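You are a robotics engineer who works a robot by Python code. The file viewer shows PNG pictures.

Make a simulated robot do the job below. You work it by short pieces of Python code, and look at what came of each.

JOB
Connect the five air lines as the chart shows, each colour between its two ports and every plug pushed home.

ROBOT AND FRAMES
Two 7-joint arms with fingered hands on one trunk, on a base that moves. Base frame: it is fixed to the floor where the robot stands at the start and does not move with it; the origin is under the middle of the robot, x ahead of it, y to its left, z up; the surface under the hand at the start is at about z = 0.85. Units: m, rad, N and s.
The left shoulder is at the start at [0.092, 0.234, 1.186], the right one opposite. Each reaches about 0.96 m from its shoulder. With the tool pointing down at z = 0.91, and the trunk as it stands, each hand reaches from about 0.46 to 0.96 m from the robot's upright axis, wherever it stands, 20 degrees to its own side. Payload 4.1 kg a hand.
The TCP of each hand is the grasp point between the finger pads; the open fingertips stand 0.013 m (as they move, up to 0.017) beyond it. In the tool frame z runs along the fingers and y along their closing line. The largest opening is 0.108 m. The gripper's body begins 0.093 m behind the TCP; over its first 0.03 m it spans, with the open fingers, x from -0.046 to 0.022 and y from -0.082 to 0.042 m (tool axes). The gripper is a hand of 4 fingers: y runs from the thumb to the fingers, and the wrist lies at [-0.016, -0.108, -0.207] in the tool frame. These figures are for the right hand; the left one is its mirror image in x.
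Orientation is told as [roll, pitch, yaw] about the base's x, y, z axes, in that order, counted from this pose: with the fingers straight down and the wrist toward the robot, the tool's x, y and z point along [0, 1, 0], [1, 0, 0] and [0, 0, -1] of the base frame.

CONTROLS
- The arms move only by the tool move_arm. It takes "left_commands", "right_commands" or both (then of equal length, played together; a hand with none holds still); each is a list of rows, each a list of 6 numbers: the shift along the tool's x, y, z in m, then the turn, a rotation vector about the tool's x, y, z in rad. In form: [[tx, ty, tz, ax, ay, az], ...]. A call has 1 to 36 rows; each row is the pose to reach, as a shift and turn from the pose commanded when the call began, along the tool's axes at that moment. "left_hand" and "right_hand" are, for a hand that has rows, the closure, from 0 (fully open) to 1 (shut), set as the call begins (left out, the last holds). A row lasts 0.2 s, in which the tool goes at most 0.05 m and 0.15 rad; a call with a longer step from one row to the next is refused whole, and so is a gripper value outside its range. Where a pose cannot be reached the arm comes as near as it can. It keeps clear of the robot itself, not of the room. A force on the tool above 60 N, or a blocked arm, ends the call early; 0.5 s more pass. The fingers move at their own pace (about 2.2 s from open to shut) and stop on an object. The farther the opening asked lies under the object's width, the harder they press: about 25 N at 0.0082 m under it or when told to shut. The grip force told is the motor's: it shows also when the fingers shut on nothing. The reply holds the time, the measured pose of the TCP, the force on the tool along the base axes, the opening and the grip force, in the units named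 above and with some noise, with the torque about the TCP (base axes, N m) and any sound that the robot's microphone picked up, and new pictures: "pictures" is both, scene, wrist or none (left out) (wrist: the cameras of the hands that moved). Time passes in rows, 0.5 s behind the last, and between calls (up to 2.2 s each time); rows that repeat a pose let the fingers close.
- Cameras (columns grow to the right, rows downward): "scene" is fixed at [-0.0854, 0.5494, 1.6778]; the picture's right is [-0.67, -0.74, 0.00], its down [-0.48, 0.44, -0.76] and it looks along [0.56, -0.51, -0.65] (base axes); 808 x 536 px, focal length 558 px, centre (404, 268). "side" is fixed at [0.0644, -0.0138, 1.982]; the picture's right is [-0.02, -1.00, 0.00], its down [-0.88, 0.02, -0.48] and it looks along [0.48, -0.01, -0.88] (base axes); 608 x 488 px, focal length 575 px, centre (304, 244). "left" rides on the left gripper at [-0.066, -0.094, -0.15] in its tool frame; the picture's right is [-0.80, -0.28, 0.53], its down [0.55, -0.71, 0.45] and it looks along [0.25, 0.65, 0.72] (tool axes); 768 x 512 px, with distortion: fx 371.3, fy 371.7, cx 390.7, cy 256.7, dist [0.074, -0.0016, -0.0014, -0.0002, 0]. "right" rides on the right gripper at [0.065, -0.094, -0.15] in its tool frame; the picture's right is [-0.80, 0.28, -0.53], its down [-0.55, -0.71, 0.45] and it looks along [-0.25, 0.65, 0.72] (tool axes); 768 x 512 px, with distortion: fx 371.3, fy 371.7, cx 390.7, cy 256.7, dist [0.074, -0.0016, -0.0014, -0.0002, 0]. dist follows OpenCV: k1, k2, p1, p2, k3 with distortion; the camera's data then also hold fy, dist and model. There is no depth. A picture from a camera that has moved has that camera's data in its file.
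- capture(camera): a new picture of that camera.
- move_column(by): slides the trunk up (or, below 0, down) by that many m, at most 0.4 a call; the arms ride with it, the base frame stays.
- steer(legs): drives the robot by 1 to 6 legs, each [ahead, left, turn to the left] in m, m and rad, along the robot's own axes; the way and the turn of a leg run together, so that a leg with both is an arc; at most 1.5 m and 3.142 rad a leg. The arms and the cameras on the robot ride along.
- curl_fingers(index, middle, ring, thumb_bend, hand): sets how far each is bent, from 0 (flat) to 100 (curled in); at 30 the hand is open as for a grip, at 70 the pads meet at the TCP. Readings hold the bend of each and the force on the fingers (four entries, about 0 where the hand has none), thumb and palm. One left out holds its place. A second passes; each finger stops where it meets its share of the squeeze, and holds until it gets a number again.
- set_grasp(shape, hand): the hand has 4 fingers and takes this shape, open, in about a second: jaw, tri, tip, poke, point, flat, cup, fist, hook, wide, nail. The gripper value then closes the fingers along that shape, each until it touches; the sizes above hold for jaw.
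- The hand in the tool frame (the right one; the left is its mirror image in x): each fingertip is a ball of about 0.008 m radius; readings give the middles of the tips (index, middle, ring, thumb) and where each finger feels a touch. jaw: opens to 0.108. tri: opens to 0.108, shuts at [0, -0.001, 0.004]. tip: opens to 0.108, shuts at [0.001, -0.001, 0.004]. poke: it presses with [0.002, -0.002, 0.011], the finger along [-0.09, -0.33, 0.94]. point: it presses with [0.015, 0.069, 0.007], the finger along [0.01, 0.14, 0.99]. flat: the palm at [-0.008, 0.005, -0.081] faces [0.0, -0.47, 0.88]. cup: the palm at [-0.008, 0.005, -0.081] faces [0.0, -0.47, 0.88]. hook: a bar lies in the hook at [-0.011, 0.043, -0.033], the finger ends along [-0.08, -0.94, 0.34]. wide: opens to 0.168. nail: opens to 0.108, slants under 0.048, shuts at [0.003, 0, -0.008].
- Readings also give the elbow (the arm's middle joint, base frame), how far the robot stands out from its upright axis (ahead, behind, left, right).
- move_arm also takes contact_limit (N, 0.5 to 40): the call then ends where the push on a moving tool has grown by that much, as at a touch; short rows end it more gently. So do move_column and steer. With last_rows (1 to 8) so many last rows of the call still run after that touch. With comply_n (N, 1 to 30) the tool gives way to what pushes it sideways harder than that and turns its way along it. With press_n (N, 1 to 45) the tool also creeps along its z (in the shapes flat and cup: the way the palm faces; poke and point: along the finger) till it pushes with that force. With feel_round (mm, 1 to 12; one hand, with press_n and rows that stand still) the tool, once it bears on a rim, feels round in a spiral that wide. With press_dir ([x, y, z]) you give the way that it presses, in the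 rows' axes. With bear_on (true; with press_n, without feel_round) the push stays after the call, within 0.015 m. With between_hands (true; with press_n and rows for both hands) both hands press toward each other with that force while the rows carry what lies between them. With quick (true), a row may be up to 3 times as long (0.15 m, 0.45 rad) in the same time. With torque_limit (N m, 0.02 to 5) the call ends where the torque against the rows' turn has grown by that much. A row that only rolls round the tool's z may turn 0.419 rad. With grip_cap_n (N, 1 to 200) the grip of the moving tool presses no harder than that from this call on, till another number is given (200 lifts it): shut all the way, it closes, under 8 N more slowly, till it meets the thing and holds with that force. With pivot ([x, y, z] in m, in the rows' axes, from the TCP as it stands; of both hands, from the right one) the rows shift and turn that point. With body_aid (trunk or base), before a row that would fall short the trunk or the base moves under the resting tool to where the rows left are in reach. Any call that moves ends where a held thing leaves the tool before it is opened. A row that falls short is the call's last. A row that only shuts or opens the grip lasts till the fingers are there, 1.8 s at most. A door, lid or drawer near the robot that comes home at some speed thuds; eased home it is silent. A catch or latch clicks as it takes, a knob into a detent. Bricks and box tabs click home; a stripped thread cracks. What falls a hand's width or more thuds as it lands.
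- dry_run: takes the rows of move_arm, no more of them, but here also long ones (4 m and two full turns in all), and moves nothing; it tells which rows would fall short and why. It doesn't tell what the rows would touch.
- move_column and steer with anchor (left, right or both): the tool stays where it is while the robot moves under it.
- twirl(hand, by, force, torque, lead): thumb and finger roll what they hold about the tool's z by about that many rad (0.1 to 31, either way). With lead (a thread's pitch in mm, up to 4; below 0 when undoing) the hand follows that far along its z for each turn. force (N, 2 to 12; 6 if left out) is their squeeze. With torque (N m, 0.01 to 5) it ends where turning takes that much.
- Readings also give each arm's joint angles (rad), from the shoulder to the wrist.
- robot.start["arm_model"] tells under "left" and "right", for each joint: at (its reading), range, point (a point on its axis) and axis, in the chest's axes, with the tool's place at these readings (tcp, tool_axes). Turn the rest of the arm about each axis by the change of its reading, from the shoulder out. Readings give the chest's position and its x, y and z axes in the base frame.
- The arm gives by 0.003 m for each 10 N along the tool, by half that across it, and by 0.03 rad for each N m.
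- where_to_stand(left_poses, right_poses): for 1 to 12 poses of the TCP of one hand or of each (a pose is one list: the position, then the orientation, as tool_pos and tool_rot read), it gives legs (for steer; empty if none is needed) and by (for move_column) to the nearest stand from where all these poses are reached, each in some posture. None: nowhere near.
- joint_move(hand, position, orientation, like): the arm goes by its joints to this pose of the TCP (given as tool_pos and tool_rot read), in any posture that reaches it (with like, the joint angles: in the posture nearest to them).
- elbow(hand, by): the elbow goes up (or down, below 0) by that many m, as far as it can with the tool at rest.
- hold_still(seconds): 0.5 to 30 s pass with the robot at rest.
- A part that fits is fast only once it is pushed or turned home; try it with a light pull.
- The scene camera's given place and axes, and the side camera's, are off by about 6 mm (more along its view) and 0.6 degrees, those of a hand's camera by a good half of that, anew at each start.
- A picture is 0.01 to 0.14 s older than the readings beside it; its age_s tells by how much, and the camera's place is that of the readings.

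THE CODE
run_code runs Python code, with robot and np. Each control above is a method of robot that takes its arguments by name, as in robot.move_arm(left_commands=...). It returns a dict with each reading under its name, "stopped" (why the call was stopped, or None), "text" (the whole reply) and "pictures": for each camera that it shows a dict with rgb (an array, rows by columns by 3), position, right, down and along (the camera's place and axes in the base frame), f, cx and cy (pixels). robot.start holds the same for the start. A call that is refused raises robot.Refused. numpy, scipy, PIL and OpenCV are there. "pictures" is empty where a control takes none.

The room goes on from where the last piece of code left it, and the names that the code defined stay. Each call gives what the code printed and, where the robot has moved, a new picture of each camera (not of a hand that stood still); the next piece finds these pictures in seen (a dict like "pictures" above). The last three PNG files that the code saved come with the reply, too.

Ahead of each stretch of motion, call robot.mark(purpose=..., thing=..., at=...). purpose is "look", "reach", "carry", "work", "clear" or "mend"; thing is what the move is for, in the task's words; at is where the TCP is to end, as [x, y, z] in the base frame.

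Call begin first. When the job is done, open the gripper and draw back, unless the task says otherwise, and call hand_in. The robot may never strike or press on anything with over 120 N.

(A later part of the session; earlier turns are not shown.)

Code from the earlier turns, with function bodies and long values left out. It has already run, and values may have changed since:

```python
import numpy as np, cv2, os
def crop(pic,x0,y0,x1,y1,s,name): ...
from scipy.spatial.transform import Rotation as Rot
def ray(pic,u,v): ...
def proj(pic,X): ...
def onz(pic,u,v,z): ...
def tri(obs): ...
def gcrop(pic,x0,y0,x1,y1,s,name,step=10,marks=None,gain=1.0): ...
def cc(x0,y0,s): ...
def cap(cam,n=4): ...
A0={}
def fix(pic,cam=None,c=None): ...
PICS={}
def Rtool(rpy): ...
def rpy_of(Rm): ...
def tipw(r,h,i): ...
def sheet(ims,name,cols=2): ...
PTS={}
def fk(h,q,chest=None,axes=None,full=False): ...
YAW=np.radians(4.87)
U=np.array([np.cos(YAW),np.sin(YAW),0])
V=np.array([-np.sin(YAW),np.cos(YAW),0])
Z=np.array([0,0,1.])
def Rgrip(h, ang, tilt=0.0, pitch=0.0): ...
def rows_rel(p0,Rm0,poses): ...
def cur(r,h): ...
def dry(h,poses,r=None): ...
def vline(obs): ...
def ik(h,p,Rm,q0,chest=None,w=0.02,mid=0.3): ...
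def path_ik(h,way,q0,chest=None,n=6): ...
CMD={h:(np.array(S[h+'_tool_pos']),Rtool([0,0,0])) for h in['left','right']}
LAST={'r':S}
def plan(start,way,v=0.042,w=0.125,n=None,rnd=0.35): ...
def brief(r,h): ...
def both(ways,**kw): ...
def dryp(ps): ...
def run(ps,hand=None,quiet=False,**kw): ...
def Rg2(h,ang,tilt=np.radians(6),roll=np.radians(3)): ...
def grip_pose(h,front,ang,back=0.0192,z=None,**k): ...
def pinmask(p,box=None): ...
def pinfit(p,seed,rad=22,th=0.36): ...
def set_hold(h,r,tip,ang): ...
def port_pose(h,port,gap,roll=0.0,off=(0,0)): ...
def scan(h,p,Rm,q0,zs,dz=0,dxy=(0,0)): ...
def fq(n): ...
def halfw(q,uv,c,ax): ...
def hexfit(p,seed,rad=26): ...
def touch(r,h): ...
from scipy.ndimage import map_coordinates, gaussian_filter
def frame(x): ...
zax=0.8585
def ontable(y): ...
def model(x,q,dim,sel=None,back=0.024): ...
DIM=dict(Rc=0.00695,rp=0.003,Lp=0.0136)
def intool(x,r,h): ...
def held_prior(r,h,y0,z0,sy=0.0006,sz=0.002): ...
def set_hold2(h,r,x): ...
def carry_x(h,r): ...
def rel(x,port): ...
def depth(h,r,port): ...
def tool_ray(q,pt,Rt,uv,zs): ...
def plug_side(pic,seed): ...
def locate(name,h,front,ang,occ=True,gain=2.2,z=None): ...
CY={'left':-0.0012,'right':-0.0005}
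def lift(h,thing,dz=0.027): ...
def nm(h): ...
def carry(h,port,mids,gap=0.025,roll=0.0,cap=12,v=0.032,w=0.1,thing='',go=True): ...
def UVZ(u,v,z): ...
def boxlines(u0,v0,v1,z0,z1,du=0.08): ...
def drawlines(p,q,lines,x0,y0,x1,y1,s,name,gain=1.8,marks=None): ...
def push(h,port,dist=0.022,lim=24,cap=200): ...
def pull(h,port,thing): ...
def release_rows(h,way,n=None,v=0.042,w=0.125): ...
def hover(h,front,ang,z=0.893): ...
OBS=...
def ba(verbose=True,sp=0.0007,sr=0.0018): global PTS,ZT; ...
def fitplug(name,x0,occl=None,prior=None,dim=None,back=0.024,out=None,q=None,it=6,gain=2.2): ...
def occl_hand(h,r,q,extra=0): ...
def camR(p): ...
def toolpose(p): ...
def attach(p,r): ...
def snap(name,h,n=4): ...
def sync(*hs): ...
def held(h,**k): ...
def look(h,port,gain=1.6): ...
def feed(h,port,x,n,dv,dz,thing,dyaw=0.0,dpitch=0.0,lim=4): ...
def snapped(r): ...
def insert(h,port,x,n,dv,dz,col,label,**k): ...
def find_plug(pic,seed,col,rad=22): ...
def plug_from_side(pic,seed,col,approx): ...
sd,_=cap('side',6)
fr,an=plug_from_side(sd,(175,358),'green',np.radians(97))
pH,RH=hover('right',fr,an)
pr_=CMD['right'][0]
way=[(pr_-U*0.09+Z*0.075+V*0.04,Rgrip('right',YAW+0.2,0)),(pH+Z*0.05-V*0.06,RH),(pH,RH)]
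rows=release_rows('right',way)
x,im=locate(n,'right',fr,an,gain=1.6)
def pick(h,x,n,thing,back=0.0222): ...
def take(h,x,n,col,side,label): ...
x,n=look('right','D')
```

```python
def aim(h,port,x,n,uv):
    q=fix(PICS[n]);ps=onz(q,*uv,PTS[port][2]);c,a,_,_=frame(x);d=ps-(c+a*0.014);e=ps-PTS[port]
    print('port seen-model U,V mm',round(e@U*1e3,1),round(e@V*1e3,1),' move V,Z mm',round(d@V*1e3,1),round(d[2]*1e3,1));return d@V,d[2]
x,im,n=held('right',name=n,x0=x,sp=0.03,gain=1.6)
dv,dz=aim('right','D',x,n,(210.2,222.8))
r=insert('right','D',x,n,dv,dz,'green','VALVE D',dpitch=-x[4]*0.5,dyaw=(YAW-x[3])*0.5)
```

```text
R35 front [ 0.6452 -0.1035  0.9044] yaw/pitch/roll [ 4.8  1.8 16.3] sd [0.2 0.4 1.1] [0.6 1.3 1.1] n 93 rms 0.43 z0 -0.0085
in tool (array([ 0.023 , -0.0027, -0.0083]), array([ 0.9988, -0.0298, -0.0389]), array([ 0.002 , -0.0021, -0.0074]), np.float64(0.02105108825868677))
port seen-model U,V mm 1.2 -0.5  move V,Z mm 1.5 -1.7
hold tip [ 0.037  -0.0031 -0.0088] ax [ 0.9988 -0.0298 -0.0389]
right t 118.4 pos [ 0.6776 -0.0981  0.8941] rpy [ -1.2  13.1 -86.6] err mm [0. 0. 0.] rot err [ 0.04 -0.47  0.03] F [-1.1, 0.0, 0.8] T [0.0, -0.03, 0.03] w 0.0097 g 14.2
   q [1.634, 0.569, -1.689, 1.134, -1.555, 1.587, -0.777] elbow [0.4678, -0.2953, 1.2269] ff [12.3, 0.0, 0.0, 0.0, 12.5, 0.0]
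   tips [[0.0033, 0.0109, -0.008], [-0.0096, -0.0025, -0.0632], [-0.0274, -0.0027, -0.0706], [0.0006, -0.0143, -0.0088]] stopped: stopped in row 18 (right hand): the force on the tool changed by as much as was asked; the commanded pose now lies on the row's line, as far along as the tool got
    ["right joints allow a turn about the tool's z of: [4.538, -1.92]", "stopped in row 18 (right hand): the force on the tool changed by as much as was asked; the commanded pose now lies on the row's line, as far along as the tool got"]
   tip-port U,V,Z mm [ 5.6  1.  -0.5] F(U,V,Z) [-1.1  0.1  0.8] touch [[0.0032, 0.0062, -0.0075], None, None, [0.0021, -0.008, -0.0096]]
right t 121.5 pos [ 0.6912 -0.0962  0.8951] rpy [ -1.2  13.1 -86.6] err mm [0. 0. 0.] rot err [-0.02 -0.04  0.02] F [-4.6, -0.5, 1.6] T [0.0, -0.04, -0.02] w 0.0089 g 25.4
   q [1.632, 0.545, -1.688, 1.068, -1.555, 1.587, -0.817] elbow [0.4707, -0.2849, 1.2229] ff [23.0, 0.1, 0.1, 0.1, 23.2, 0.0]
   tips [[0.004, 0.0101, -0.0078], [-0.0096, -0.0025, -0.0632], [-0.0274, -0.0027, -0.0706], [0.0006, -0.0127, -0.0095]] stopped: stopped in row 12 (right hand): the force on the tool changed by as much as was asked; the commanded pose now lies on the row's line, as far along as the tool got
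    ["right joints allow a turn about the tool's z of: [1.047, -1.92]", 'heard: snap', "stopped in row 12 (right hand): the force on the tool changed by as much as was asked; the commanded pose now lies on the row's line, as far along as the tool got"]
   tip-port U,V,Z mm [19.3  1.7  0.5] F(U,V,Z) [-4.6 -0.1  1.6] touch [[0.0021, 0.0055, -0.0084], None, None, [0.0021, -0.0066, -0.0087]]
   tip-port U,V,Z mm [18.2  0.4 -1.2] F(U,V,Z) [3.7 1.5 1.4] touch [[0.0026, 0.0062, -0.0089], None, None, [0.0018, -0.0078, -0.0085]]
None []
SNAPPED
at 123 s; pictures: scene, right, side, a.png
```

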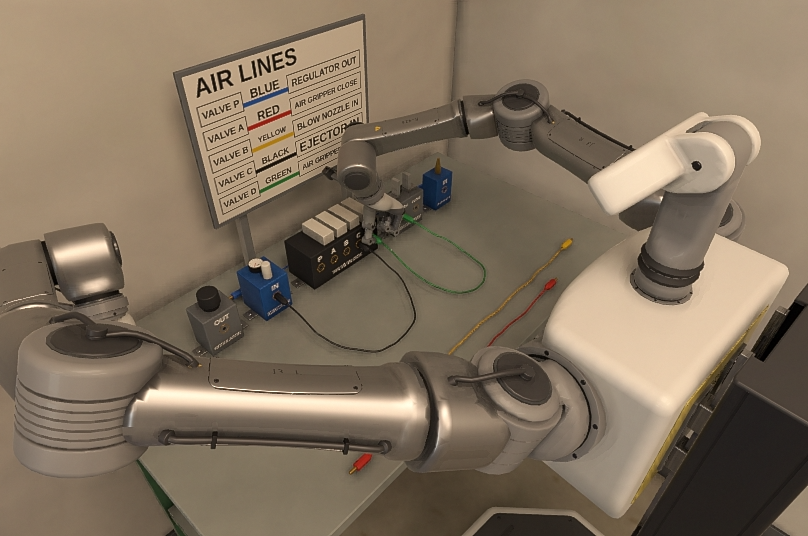

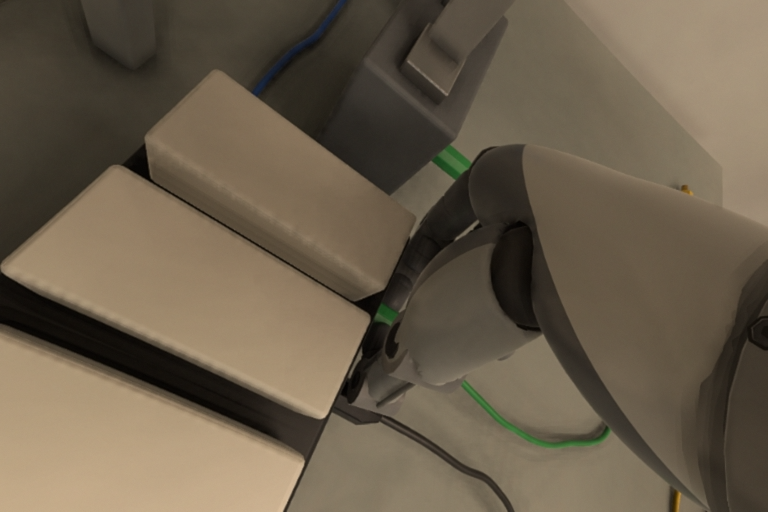

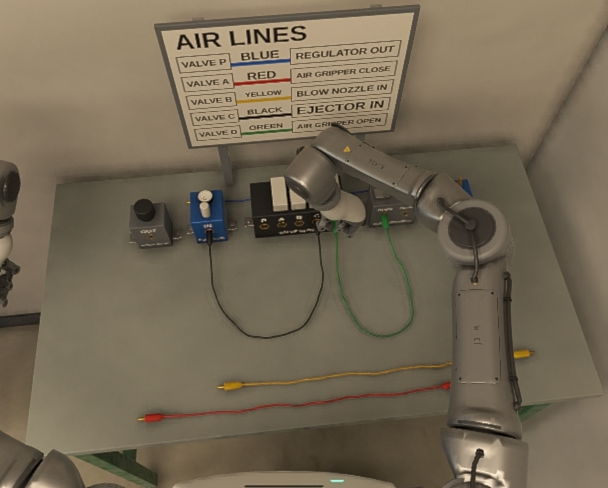

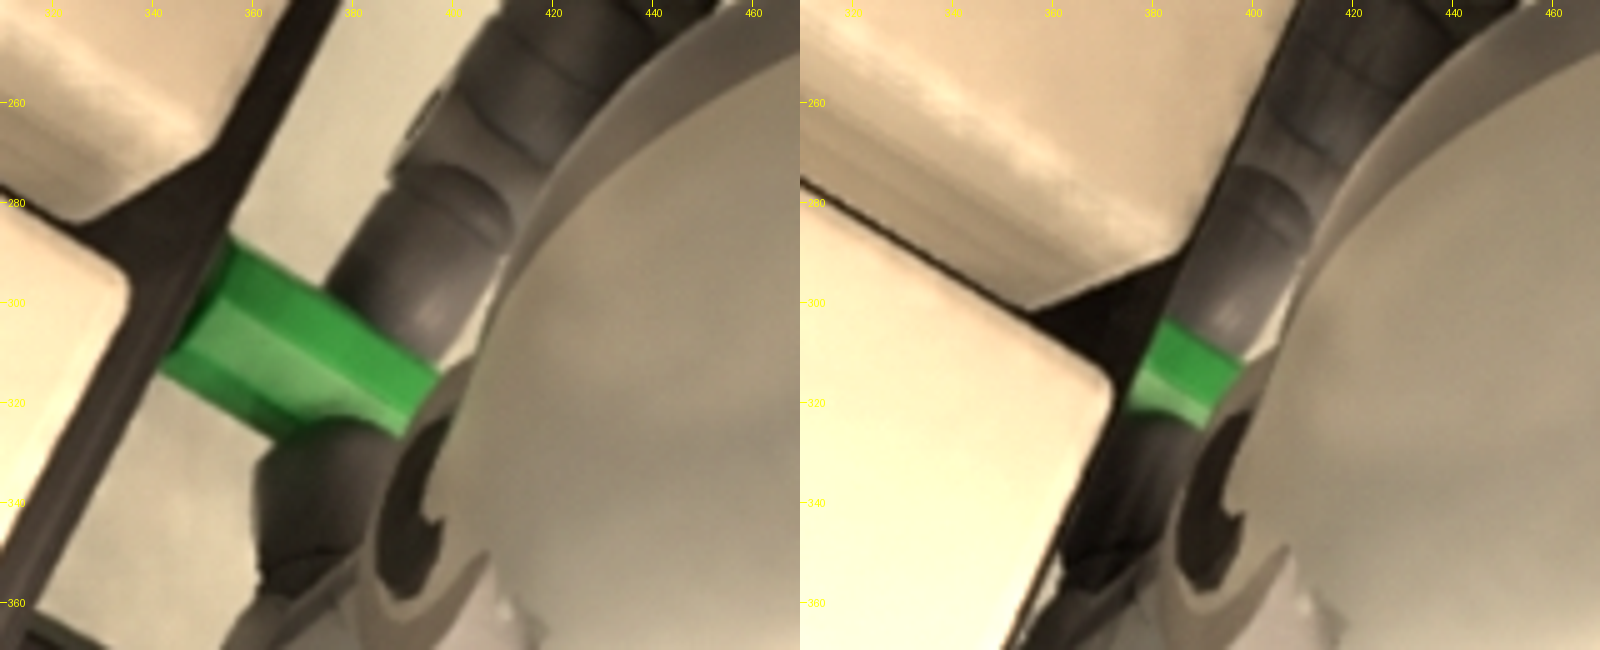

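```python
sd,_=cap('side',6)
frYL,anYL=plug_from_side(sd,(232,385),'yellow',np.radians(95))
frYR,anYR=plug_from_side(A0['side'],(521,354),'yellow',np.radians(-85))
pHL,RHL=hover('left',frYL,anYL);pHR,RHR=hover('right',frYR,anYR)
sync('left');pr_=CMD['right'][0]
wayR=[(pr_-U*0.08+Z*0.08-V*0.06,Rgrip('right',YAW-0.2,0)),(pHR+Z*0.05+V*0.04,RHR),(pHR,RHR)]
rowsR=release_rows('right',wayR)
wayL=[(pHL+Z*0.06+V*0.05,RHL),(pHL,RHL)]
rowsL=plan(CMD['left'],wayL,n=len(rowsR))
print(len(rowsR),dryp({'right':rowsR+[(pHR-Z*0.042,RHR)],'left':rowsL+[(pHL-Z*0.042,RHL)]}))
print(path_ik('right',wayR+[(pHR-Z*0.042,RHR)],LAST['r']['right_joint angles']))
print(path_ik('left',wayL+[(pHL-Z*0.042,RHL)],LAST['r']['left_joint angles']))
print('wall',vline([(fix(sd),590,68),(fix(A0['scene']),452,80)]),onz(fix(PICS['R27']),300,30,0.0),onz(fix(PICS['R27']),260,65,0.0))
```

```text
yellow front [0.3619 0.1312 0.8585] dir 95.7
yellow front [ 0.4165 -0.4743  0.8585] dir -83.4
21 every row is in reach
left fingertips at the last pose, as now bent (base frame): [[0.344, 0.107, 0.859], [0.37, 0.1, 0.903], [0.375, 0.082, 0.912], [0.386, 0.111, 0.861]]
right fingertips at the last pose, as now bent (base frame): [[0.406, -0.459, 0.858], [0.417, -0.446, 0.913], [0.417, -0.428, 0.921], [0.429, -0.454, 0.86]]
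[(array([ 1.9195,  0.6484, -2.014 ,  1.3896, -1.3296,  1.65  , -0.5346]), np.float64(5.25819002161685e-05), array([ 0.4425, -0.2963,  1.3359])), (array([ 1.6003,  1.4695, -1.9289,  1.7833, -1.1197,  1.6869,  0.3502]), np.float64(5.6298947966350005e-05), array([ 0.2689, -0.5601,  1.2854])), (array([ 1.407 ,  1.4752, -1.823 ,  1.6872, -1.2139,  1.6634,  0.2537]), np.float64(5.8285495392397265e-05), array([ 0.2636, -0.5709,  1.2524])), (array([ 1.3024,  1.4288, -1.7858,  1.6505, -1.2502,  1.6052,  0.2526]), np.float64(4.937684042966339e-05), array([ 0.2741, -0.5695,  1.2277]))]
[(array([ 1.5758,  1.0546, -1.7196,  2.038 , -0.8965,  1.3592,  1.1532]), np.float64(2.6799217359977292e-05), array([0.3921, 0.4626, 1.2574])), (array([ 1.4341,  0.8685, -1.6515,  1.9357, -1.0074,  1.3192,  1.2438]), np.float64(1.3725207660946066e-05), array([0.4277, 0.4197, 1.1932])), (array([ 1.3507,  0.8319, -1.6535,  1.89  , -1.0831,  1.3035,  1.2303]), np.float64(1.3175624683202737e-05), array([0.4283, 0.4169, 1.1598]))]
wall [ 1.0129 -0.6783] [-1.2246 -0.8291  0.    ] [-0.8213 -0.7834  0.    ]
at 123 s; pictures: scene, side
```

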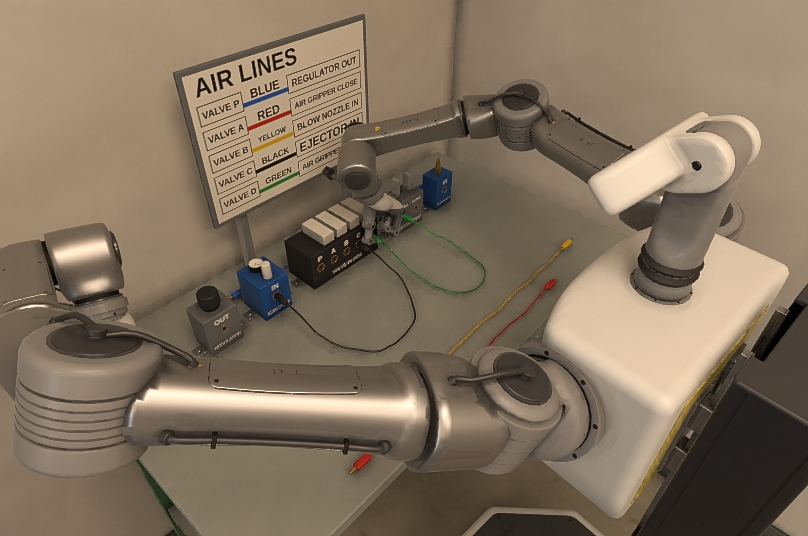

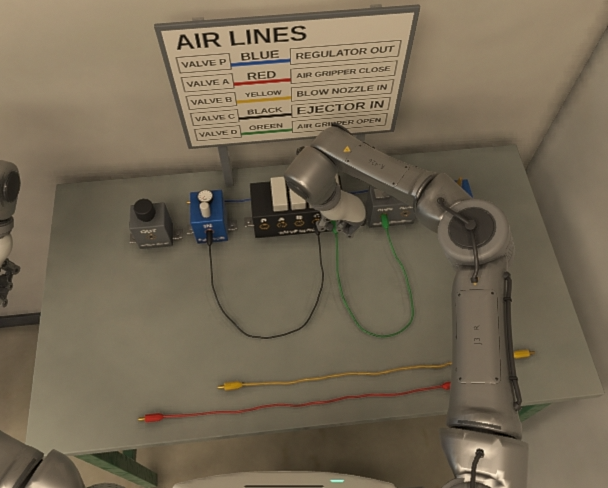

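```python
robot.mark(purpose='reach',thing='yellow air line, both plugs',at=pHR.tolist())
r=run({'right':rowsR,'left':rowsL},hand={'right':0.77})
nL=nm('left');snap(nL,'left');nR=nm('right');snap(nR,'right')
_pinfit=pinfit
def locate(name,h,front,ang,occ=True,gain=1.6,z=None,usepin=True):
    z=z or zax
    p=PICS[name];q=fix(p);x0=np.r_[front[0],front[1],z,ang,0,0]
    if usepin:
        c,d,l0,l1,_=pinfit(p,proj(q,x0[:3]+frame(x0)[1]*0.007),rad=26)
        c2=onz(q,*c,z);e=onz(q,*(c+d*8),z)-c2;a_=np.arctan2(e[1],e[0])
        if np.cos(a_-ang)<0: a_+=np.pi
        x0[3]=ang+np.arctan2(np.sin(a_-ang),np.cos(a_-ang));x0[:3]=c2-frame(x0)[1]*0.007
    x,im,_=fitplug(name,x0,occl=occl_hand(h,p['r'],q) if occ else None,prior=lambda y:[(y[2]-z)/0.0001,y[4]/0.003,y[5]/0.1],gain=gain)
    print('in tool',intool(x,p['r'],h)[:2]);return x,im
ims=[]
for h,n,f_,a_ in[('left',nL,frYL,anYL),('right',nR,frYR,anYR)]:
    q=fix(PICS[n]);c=proj(q,f_);ims.append(gcrop(PICS[n],c[0]-55,c[1]-38,c[0]+55,c[1]+38,7,None,10,gain=1.4,marks=[c]))
sheet(ims,'a.png')
```

```text
right t 128.2 pos [ 0.4152 -0.455   0.8923] rpy [  -0.2   -0.2 -173.1] err mm [ 1.3 -2.7 -0.7] rot err [0.14 0.25 0.29] F [0.4, 0.5, 0.6] T [0.0, 0.02, 0.0] w 0.0253 g 0.0
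   q [1.587, 1.468, -2.056, 1.7, -1.159, 1.595, 0.213] elbow [0.2669, -0.56, 1.276] ff [0.1, 0.1, 0.1, 0.0, 0.0, 0.0]
   tips [[0.0004, 0.0204, -0.0078], [-0.0091, -0.0034, -0.0513], [-0.0273, -0.0068, -0.06], [-0.0003, -0.0214, -0.009]] stopped: None
    ["left joints allow a turn about the tool's z of: [2.967, -1.571]", "right joints allow a turn about the tool's z of: [2.618, -2.967]"]
left t 128.2 pos [0.3649 0.1089 0.8922] rpy [   0.1    0.1 -174.6] err mm [ 0.8 -0.2 -0.8] rot err [-0.05 -0.06 -0.24] F [0.0, 0.1, 0.5] T [-0.02, 0.02, 0.02] w 0.0257 g 0.2
   q [1.662, 0.857, -1.937, 1.972, -0.85, 1.134, 1.105] elbow [0.4317, 0.3929, 1.2577] ff [0.0, 0.0, 0.1, 0.0, 0.0, 0.0]
   tips [[-0.0011, 0.0213, -0.0072], [0.0087, -0.004, -0.0509], [0.0274, -0.0082, -0.0597], [-0.0003, -0.0215, -0.009]] stopped: None
    ["left joints allow a turn about the tool's z of: [2.967, -1.571]", "right joints allow a turn about the tool's z of: [2.618, -2.967]"]
at 128 s; pictures: scene, right, left, side, a.png
```

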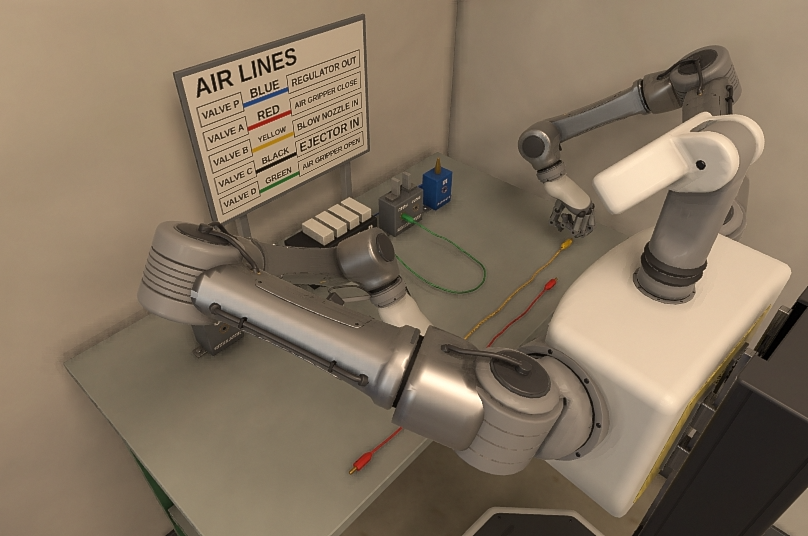

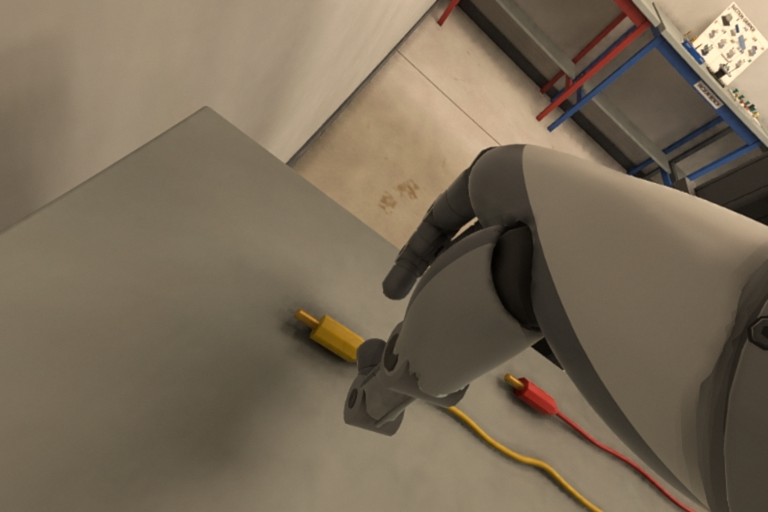

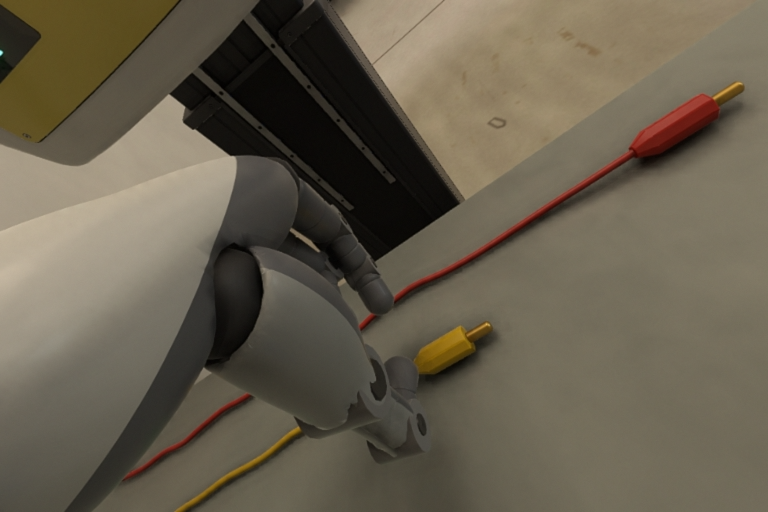

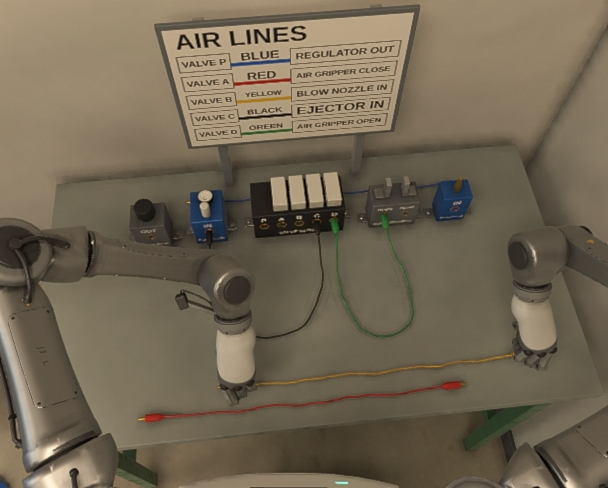

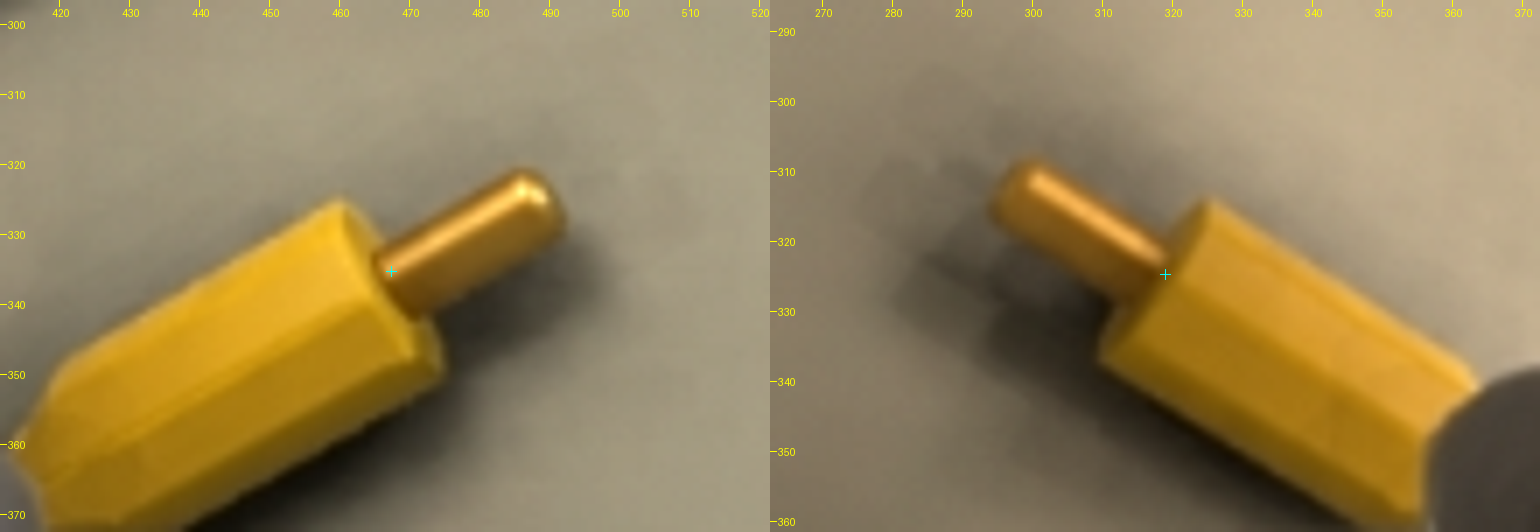

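```python
def take2(X,N,col,back=0.0222):
    ps={};Rg={}
    for h in X:
        CMD[h]=cur(PICS[N[h]]['r'],h);c,a,_,_=frame(X[h]);Rg[h]=Rgrip(h,X[h][3],0.0)
        pg=c-a*back-Rg[h][:,1]*CY[h];pg[2]=0.8505
        ps[h]=[(np.r_[pg[:2],0.874],Rg[h]),(pg,Rg[h])]
    robot.mark(purpose='reach',thing=f'{col} air line, both plugs',at=[float(pg[0]),float(pg[1]),0.851])
    r=run(both(ps,v=0.006),contact_limit=2.5)
    if max(r[h+'_tool_pos'][2] for h in X)>0.856: raise Exception('early touch')
    r=run({h:[CMD[h]]*4 for h in X},hand={h:1.0 for h in X},press_n=3,grip_cap_n=5)
    for h in X:
        print(touch(r,h))
        if r[h+'_width']<0.006: raise Exception('missed')
    sync(*X);robot.mark(purpose='carry',thing=f'{col} air line',at=(CMD['right'][0]+Z*0.027).tolist())
    r=run({h:[(CMD[h][0]+Z*0.027*s,CMD[h][1]) for s in (0.18,0.46,0.76,1.0)] for h in X})
    ims=[];out={}
    for h in X:
        print(touch(r,h));n=nm(h);p=snap(n,h);x,im=refit(h,n);ims.append(im);set_hold2(h,p['r'],x);out[h]=x
    sheet(ims,'a.png');return out
def refit(h,n,sp=0.02):
    # start from a coarse search of the plug's place in the pinch
    p=PICS[n];q=fix(p);pt,Rt=cur(p['r'],h);sx=-1 if h=='left' else 1;t=touch(p['r'],h);z0=(t[0][2]+t[3][2])/2
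    A=p['rgb'].astype(float);b=np.median(A[240:400,300:480].reshape(-1,3),0);b/=np.linalg.norm(b);ch=gaussian_filter(np.linalg.norm(A-(A@b)[...,None]*b,axis=2),0.7)
    gy,gx=np.gradient(ch);best=None;oc=occl_hand(h,p['r'],q)
    for bx in np.arange(0.019,0.0261,0.001):
      for y in np.arange(-0.005,0.0031,0.0007):
        for ya in (-0.12,-0.06,0,0.06,0.12):
            c=pt+Rt@np.array([sx*bx,y+ya*0.02,z0]);a=Rt@np.array([sx,ya,0]);x0=np.r_[c,np.arctan2(a[1],a[0]),0,0]
            P3,T3,K,vis=model(x0,q,DIM,back=0.012);uv=proj(q,P3);m=vis&~oc(uv,P3)&np.isin(K,[0,3,4,5])
            g=np.hypot(map_coordinates(gx,uv[m].T[::-1],order=1),map_coordinates(gy,uv[m].T[::-1],order=1));s=(np.sqrt(g)*np.where(K[m]>=3,2,1)).sum()/np.where(K[m]>=3,2,1).sum()
            if best is None or s>best[0]: best=(s,x0)
    x,im,_=held(h,name=n,x0=best[1],sp=sp,gain=1.5);return x,im
CY['right']=-0.0006
xL,_=locate(nL,'left',frYL,anYL,usepin=False);xR,_=locate(nR,'right',frYR,anYR,usepin=False)
XH=take2({'left':xL,'right':xR},{'left':nL,'right':nR},'yellow')
```

```text
L38 front [0.363  0.1307 0.8585] yaw/pitch/roll [95.3 -0.   1.3] sd [0.1 0.1 0.1] [0.3 0.2 1.5] n 119 rms 0.61
in tool (array([-0.0234, -0.0009,  0.0333]), array([-1.    , -0.0052, -0.0003]))
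R39 front [ 0.4173 -0.4749  0.8585] yaw/pitch/roll [-84.8  -0.    1.4] sd [0.1 0.1 0.1] [0.3 0.2 1. ] n 118 rms 0.41
in tool (array([0.0209, 0.0002, 0.0338]), array([ 0.9995,  0.0328, -0.0028]))
left t 130.6 pos [0.3657 0.1085 0.8524] rpy [  -0.1   -0.1 -174.6] err mm [1.9 0.  1.9] rot err [0.05 0.12 0.13] F [0.0, -1.1, 0.0] T [0.02, -0.03, -0.01] w 0.0257 g 0.1
   q [1.607, 0.812, -1.979, 1.93, -0.888, 1.086, 1.08] elbow [0.4396, 0.3866, 1.2366] ff [0.0, 0.1, 0.0, 0.1, 0.0, 0.0]
   tips [[-0.0011, 0.0213, -0.0072], [0.0087, -0.004, -0.0509], [0.0274, -0.0082, -0.0597], [-0.0003, -0.0215, -0.009]] stopped: None
    ["left joints allow a turn about the tool's z of: [3.142, -1.571]", "right joints allow a turn about the tool's z of: [2.618, -3.142]"]
right t 130.6 pos [ 0.4153 -0.4529  0.8495] rpy [   0.2    0.1 -174.9] err mm [ 0.7 -0.  -1. ] rot err [-0.22 -0.13 -0.13] F [-0.3, -1.4, 0.5] T [-0.03, 0.02, 0.02] w 0.0253 g 0.1
   q [1.501, 1.417, -2.059, 1.663, -1.162, 1.504, 0.239] elbow [0.2828, -0.5594, 1.2531] ff [0.6, 0.1, 0.0, 0.0, 0.0, 0.0]
   tips [[0.0004, 0.0204, -0.0078], [-0.0091, -0.0034, -0.0513], [-0.0273, -0.0068, -0.06], [-0.0003, -0.0214, -0.009]] stopped: None
    ["left joints allow a turn about the tool's z of: [3.142, -1.571]", "right joints allow a turn about the tool's z of: [2.618, -3.142]"]
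left t 133.1 pos [0.3645 0.1087 0.8522] rpy [  -0.1    0.  -174.6] err mm [0. 0. 0.] rot err [0.06 0.01 0.13] F [-0.7, 1.2, 3.3] T [0.0, -0.02, -0.01] w 0.0096 g 4.8
   q [1.606, 0.81, -1.979, 1.929, -0.89, 1.084, 1.08] elbow [0.4398, 0.3866, 1.2344] ff [5.0, 0.1, 0.0, 0.0, 5.1, 0.0]
   tips [[-0.003, 0.0115, -0.0078], [0.0094, -0.0031, -0.0622], [0.0268, -0.0059, -0.0684], [-0.0007, -0.0145, -0.0097]] stopped: None
    ["left joints allow a turn about the tool's z of: [3.142, -1.571]", "right joints allow a turn about the tool's z of: [2.618, -3.142]"]
right t 133.1 pos [ 0.4158 -0.4521  0.8505] rpy [   0.3    0.  -174.9] err mm [0. 0. 0.] rot err [-0.34 -0.03 -0.13] F [-0.1, -0.2, 2.9] T [-0.02, 0.01, -0.01] w 0.009 g 4.8
   q [1.499, 1.415, -2.059, 1.663, -1.162, 1.504, 0.239] elbow [0.2828, -0.5594, 1.2531] ff [8.2, 0.1, 0.0, 0.0, 5.5, 0.0]
   tips [[0.0032, 0.0139, -0.0077], [-0.0093, -0.004, -0.0606], [-0.0266, -0.0066, -0.0682], [0.0016, -0.0122, -0.0091]] stopped: None
    ["left joints allow a turn about the tool's z of: [3.142, -1.571]", "right joints allow a turn about the tool's z of: [2.618, -3.142]"]
[[-0.0027, 0.0064, -0.0074], None, None, [-0.0018, -0.0065, -0.0082]]
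[[0.0045, 0.0096, -0.005], None, None, [0.0018, -0.0056, -0.0084]]
left t 134.4 pos [0.3644 0.1095 0.8769] rpy [   0.     0.  -174.6] err mm [-0.1  0.8 -2.3] rot err [-0.06 -0.01  0.  ] F [-0.5, -0.4, -0.1] T [-0.03, 0.0, -0.01] w 0.0086 g 5.1
   q [1.642, 0.841, -1.958, 1.96, -0.864, 1.114, 1.094] elbow [0.4341, 0.3937, 1.25] ff [4.3, 0.0, 0.0, 0.0, 3.9, 0.0]
   tips [[-0.003, 0.0115, -0.0078], [0.0094, -0.0031, -0.0622], [0.0268, -0.0059, -0.0684], [-0.0007, -0.0145, -0.0097]] stopped: None
    ["left joints allow a turn about the tool's z of: [2.967, -1.571]", "right joints allow a turn about the tool's z of: [2.618, -3.142]"]
right t 134.4 pos [ 0.4152 -0.4525  0.8751] rpy [   0.2    0.1 -174.9] err mm [-0.6 -0.4 -2.4] rot err [ 0.12 -0.1   0.  ] F [-0.1, 0.1, -0.3] T [0.0, -0.03, -0.02] w 0.0088 g 4.6
   q [1.539, 1.45, -2.042, 1.686, -1.157, 1.557, 0.244] elbow [0.274, -0.5622, 1.2661] ff [4.9, 0.0, 0.1, 0.0, 5.0, 0.0]
   tips [[0.0026, 0.0138, -0.007], [-0.0093, -0.004, -0.0606], [-0.0266, -0.0066, -0.0682], [0.0016, -0.0122, -0.0091]] stopped: None
    ["left joints allow a turn about the tool's z of: [2.967, -1.571]", "right joints allow a turn about the tool's z of: [2.618, -3.142]"]
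[[-0.0035, 0.0061, -0.0071], None, None, [-0.0012, -0.0064, -0.0074]]
L40 front [0.3658 0.131  0.885 ] yaw/pitch/roll [93.2 -0.1  6.4] sd [0.4 0.2 0.7] [0.7 0.9 1. ] n 89 rms 0.49 z0 -0.0073
in tool (array([-0.0228, -0.0033, -0.007 ]), array([-0.9992, -0.0402,  0.0004]), array([-0.002 , -0.0024, -0.007 ]), np.float64(0.020809863621228077))
hold tip [-0.0368 -0.0038 -0.007 ] ax [-0.9992 -0.0402  0.0004]
[[0.0038, 0.0083, -0.0085], None, None, [0.0016, -0.0052, -0.0088]]
R41 front [ 0.4195 -0.4763  0.8844] yaw/pitch/roll [-84.9  -0.3   4.5] sd [0.4 0.1 0.6] [0.7 0.9 1.3] n 89 rms 0.52 z0 -0.0087
in tool (array([ 0.0235, -0.0007, -0.0084]), array([ 0.9999, -0.001 ,  0.0104]), array([ 0.002 , -0.0007, -0.0086]), np.float64(0.021540497486749677))
hold tip [ 0.0375 -0.0007 -0.0083] ax [ 0.9999 -0.001   0.0104]
at 134 s; pictures: scene, right, left, side, a.png
```

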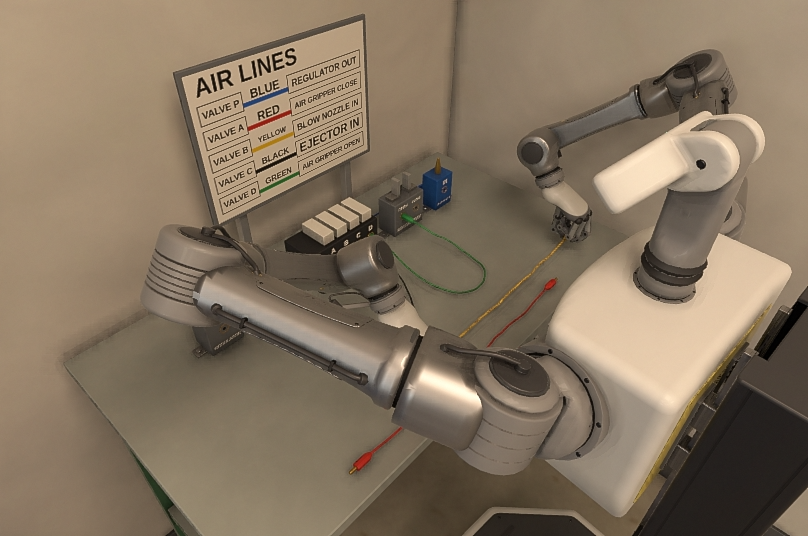

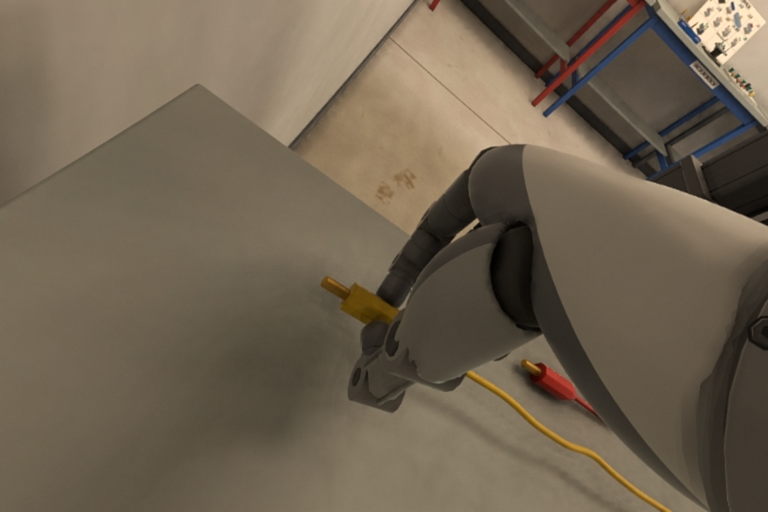

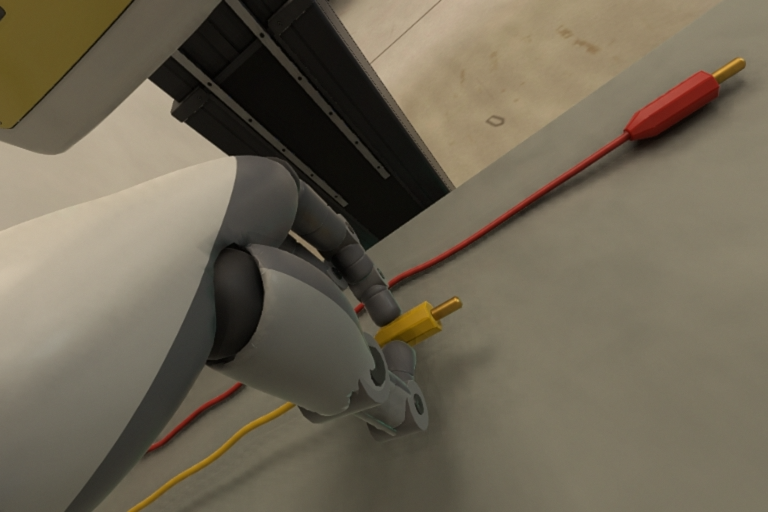

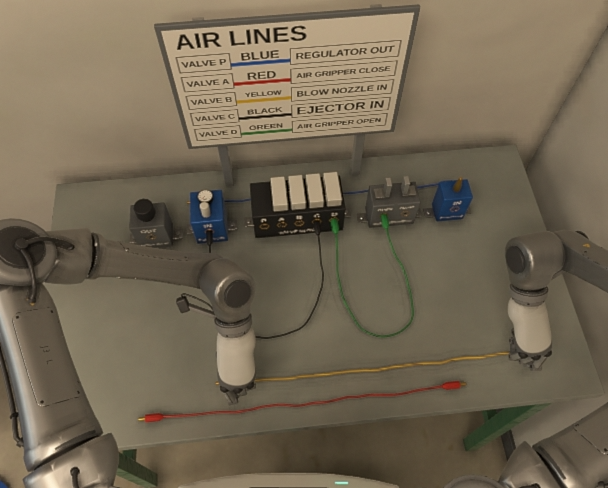

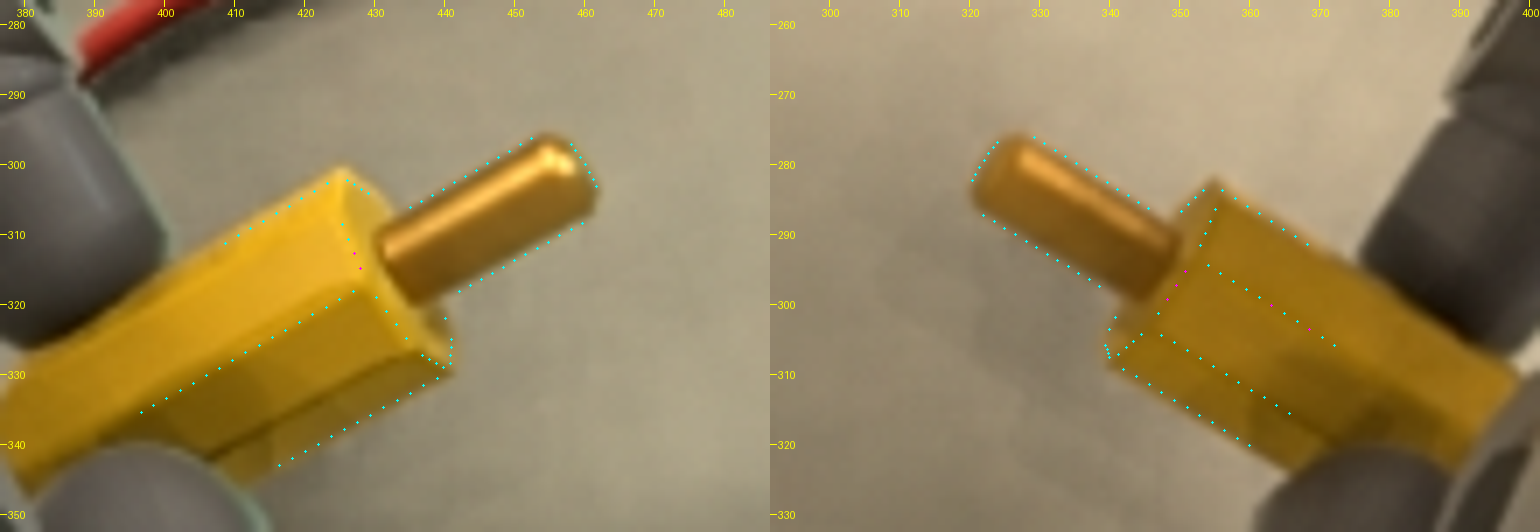

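```python
def carry_way(h,port,mids,gap,roll,off=(0,0)):
    p0,Rs=CMD[h];pf,Rf=port_pose(h,port,gap,roll,off);rv=Rot.from_matrix(Rf@Rs.T).as_rotvec()
    return [(np.array(m[:3]),Rot.from_rotvec(rv*m[3]).as_matrix()@Rs) for m in mids]+[(pf,Rf)]
sync('left','right')
wR=carry_way('right','NOZ',[(0.44,-0.42,0.955,0.35),(0.635,-0.375,0.99,0.97)],0.05,0.0)
wL=carry_way('left','B',[(0.39,0.07,0.955,0.35),(0.605,-0.02,0.99,0.97)],0.05,-0.23)
ps=both({'right':wR,'left':wL},v=0.032,w=0.1)
tail={'right':ps['right']+[(wR[-1][0]+U*0.04,wR[-1][1]),(wR[-1][0]+U*0.075,wR[-1][1])],'left':ps['left']+[wL[-1]]*2}
txt=dryp(tail).split('\n')[0];print(len(ps['left']),txt)
print(max(np.linalg.norm(a[0]-b[0]) for a,b in zip(ps['left'],ps['right'])),np.linalg.norm(CMD['left'][0]-CMD['right'][0]))
print(dryp({'left':ps['left']+[(wL[-1][0]+U*0.04,wL[-1][1]),(wL[-1][0]+U*0.075,wL[-1][1])]}).split('\n')[0])
if 'every row' in txt:
    robot.mark(purpose='carry',thing='yellow air line to BLOW NOZZLE IN and VALVE B',at=wR[-1][0].tolist())
    r=run(ps,hand={'left':1.0,'right':1.0},grip_cap_n=13);print(touch(r,'left'),touch(r,'right'))
    xR,nR=look('right','NOZ',gain=1.5)
```

```text
20 every row is in reach
0.5586905928057841 0.5638360016649224
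every row is in reach
right t 139.1 pos [ 0.6457 -0.3723  0.8975] rpy [  0.6   0.3 -85.1] err mm [ 1.2 -1.5  3. ] rot err [ 0.29 -0.01  0.1 ] F [-0.3, 0.7, -0.4] T [0.03, 0.01, -0.02] w 0.0074 g 13.1
   q [1.665, 1.033, -1.922, 1.473, -1.77, 1.478, -0.873] elbow [0.3992, -0.4495, 1.2773] ff [11.9, 0.0, 0.1, 0.1, 11.9, 0.0]
   tips [[0.0037, 0.0128, -0.0069], [-0.0091, -0.0028, -0.063], [-0.0269, -0.0052, -0.0706], [0.0022, -0.0114, -0.0085]] stopped: None
    ["left joints allow a turn about the tool's z of: [4.712, -5.236]", "right joints allow a turn about the tool's z of: [4.363, -1.571]"]
left t 139.1 pos [ 0.6156 -0.0262  0.8942] rpy [ 0.6 12.8 97.3] err mm [-0.6  1.1 -1.5] rot err [0.32 0.1  0.1 ] F [-0.1, -0.9, 0.3] T [0.01, 0.01, -0.03] w 0.0075 g 12.9
   q [1.754, 0.323, -1.808, 1.112, -1.312, 1.576, -0.405] elbow [0.4674, 0.1903, 1.2444] ff [11.4, 0.1, 0.0, 0.0, 10.7, 0.1]
   tips [[-0.0031, 0.0111, -0.0077], [0.0095, -0.0033, -0.0628], [0.0267, -0.0042, -0.0707], [-0.0021, -0.0127, -0.0084]] stopped: None
    ["left joints allow a turn about the tool's z of: [4.712, -5.236]", "right joints allow a turn about the tool's z of: [4.363, -1.571]"]
[[-0.0012, 0.0064, -0.0048], None, None, [0.0001, -0.0069, -0.0045]] [[0.004, 0.0079, -0.0076], None, None, [0.0018, -0.0051, -0.0071]]
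R42 front [ 0.669  -0.3671  0.9058] yaw/pitch/roll [9.9 3.4 3.5] sd [0.1 0.5 0.7] [0.8 1.2 1.2] n 90 rms 0.5 z0 -0.0074
in tool (array([ 0.0241, -0.0019, -0.0088]), array([ 0.9952, -0.0855, -0.048 ]), array([ 0.002 , -0.    , -0.0077]), np.float64(0.02225680742983049))
tip-port U,V,Z mm [-48.7   2.2   3.5] yaw err 5.0 pitch 3.4
port predicted [219.9053 220.4486]
at 139 s; pictures: scene, right, left, side, a.png
```

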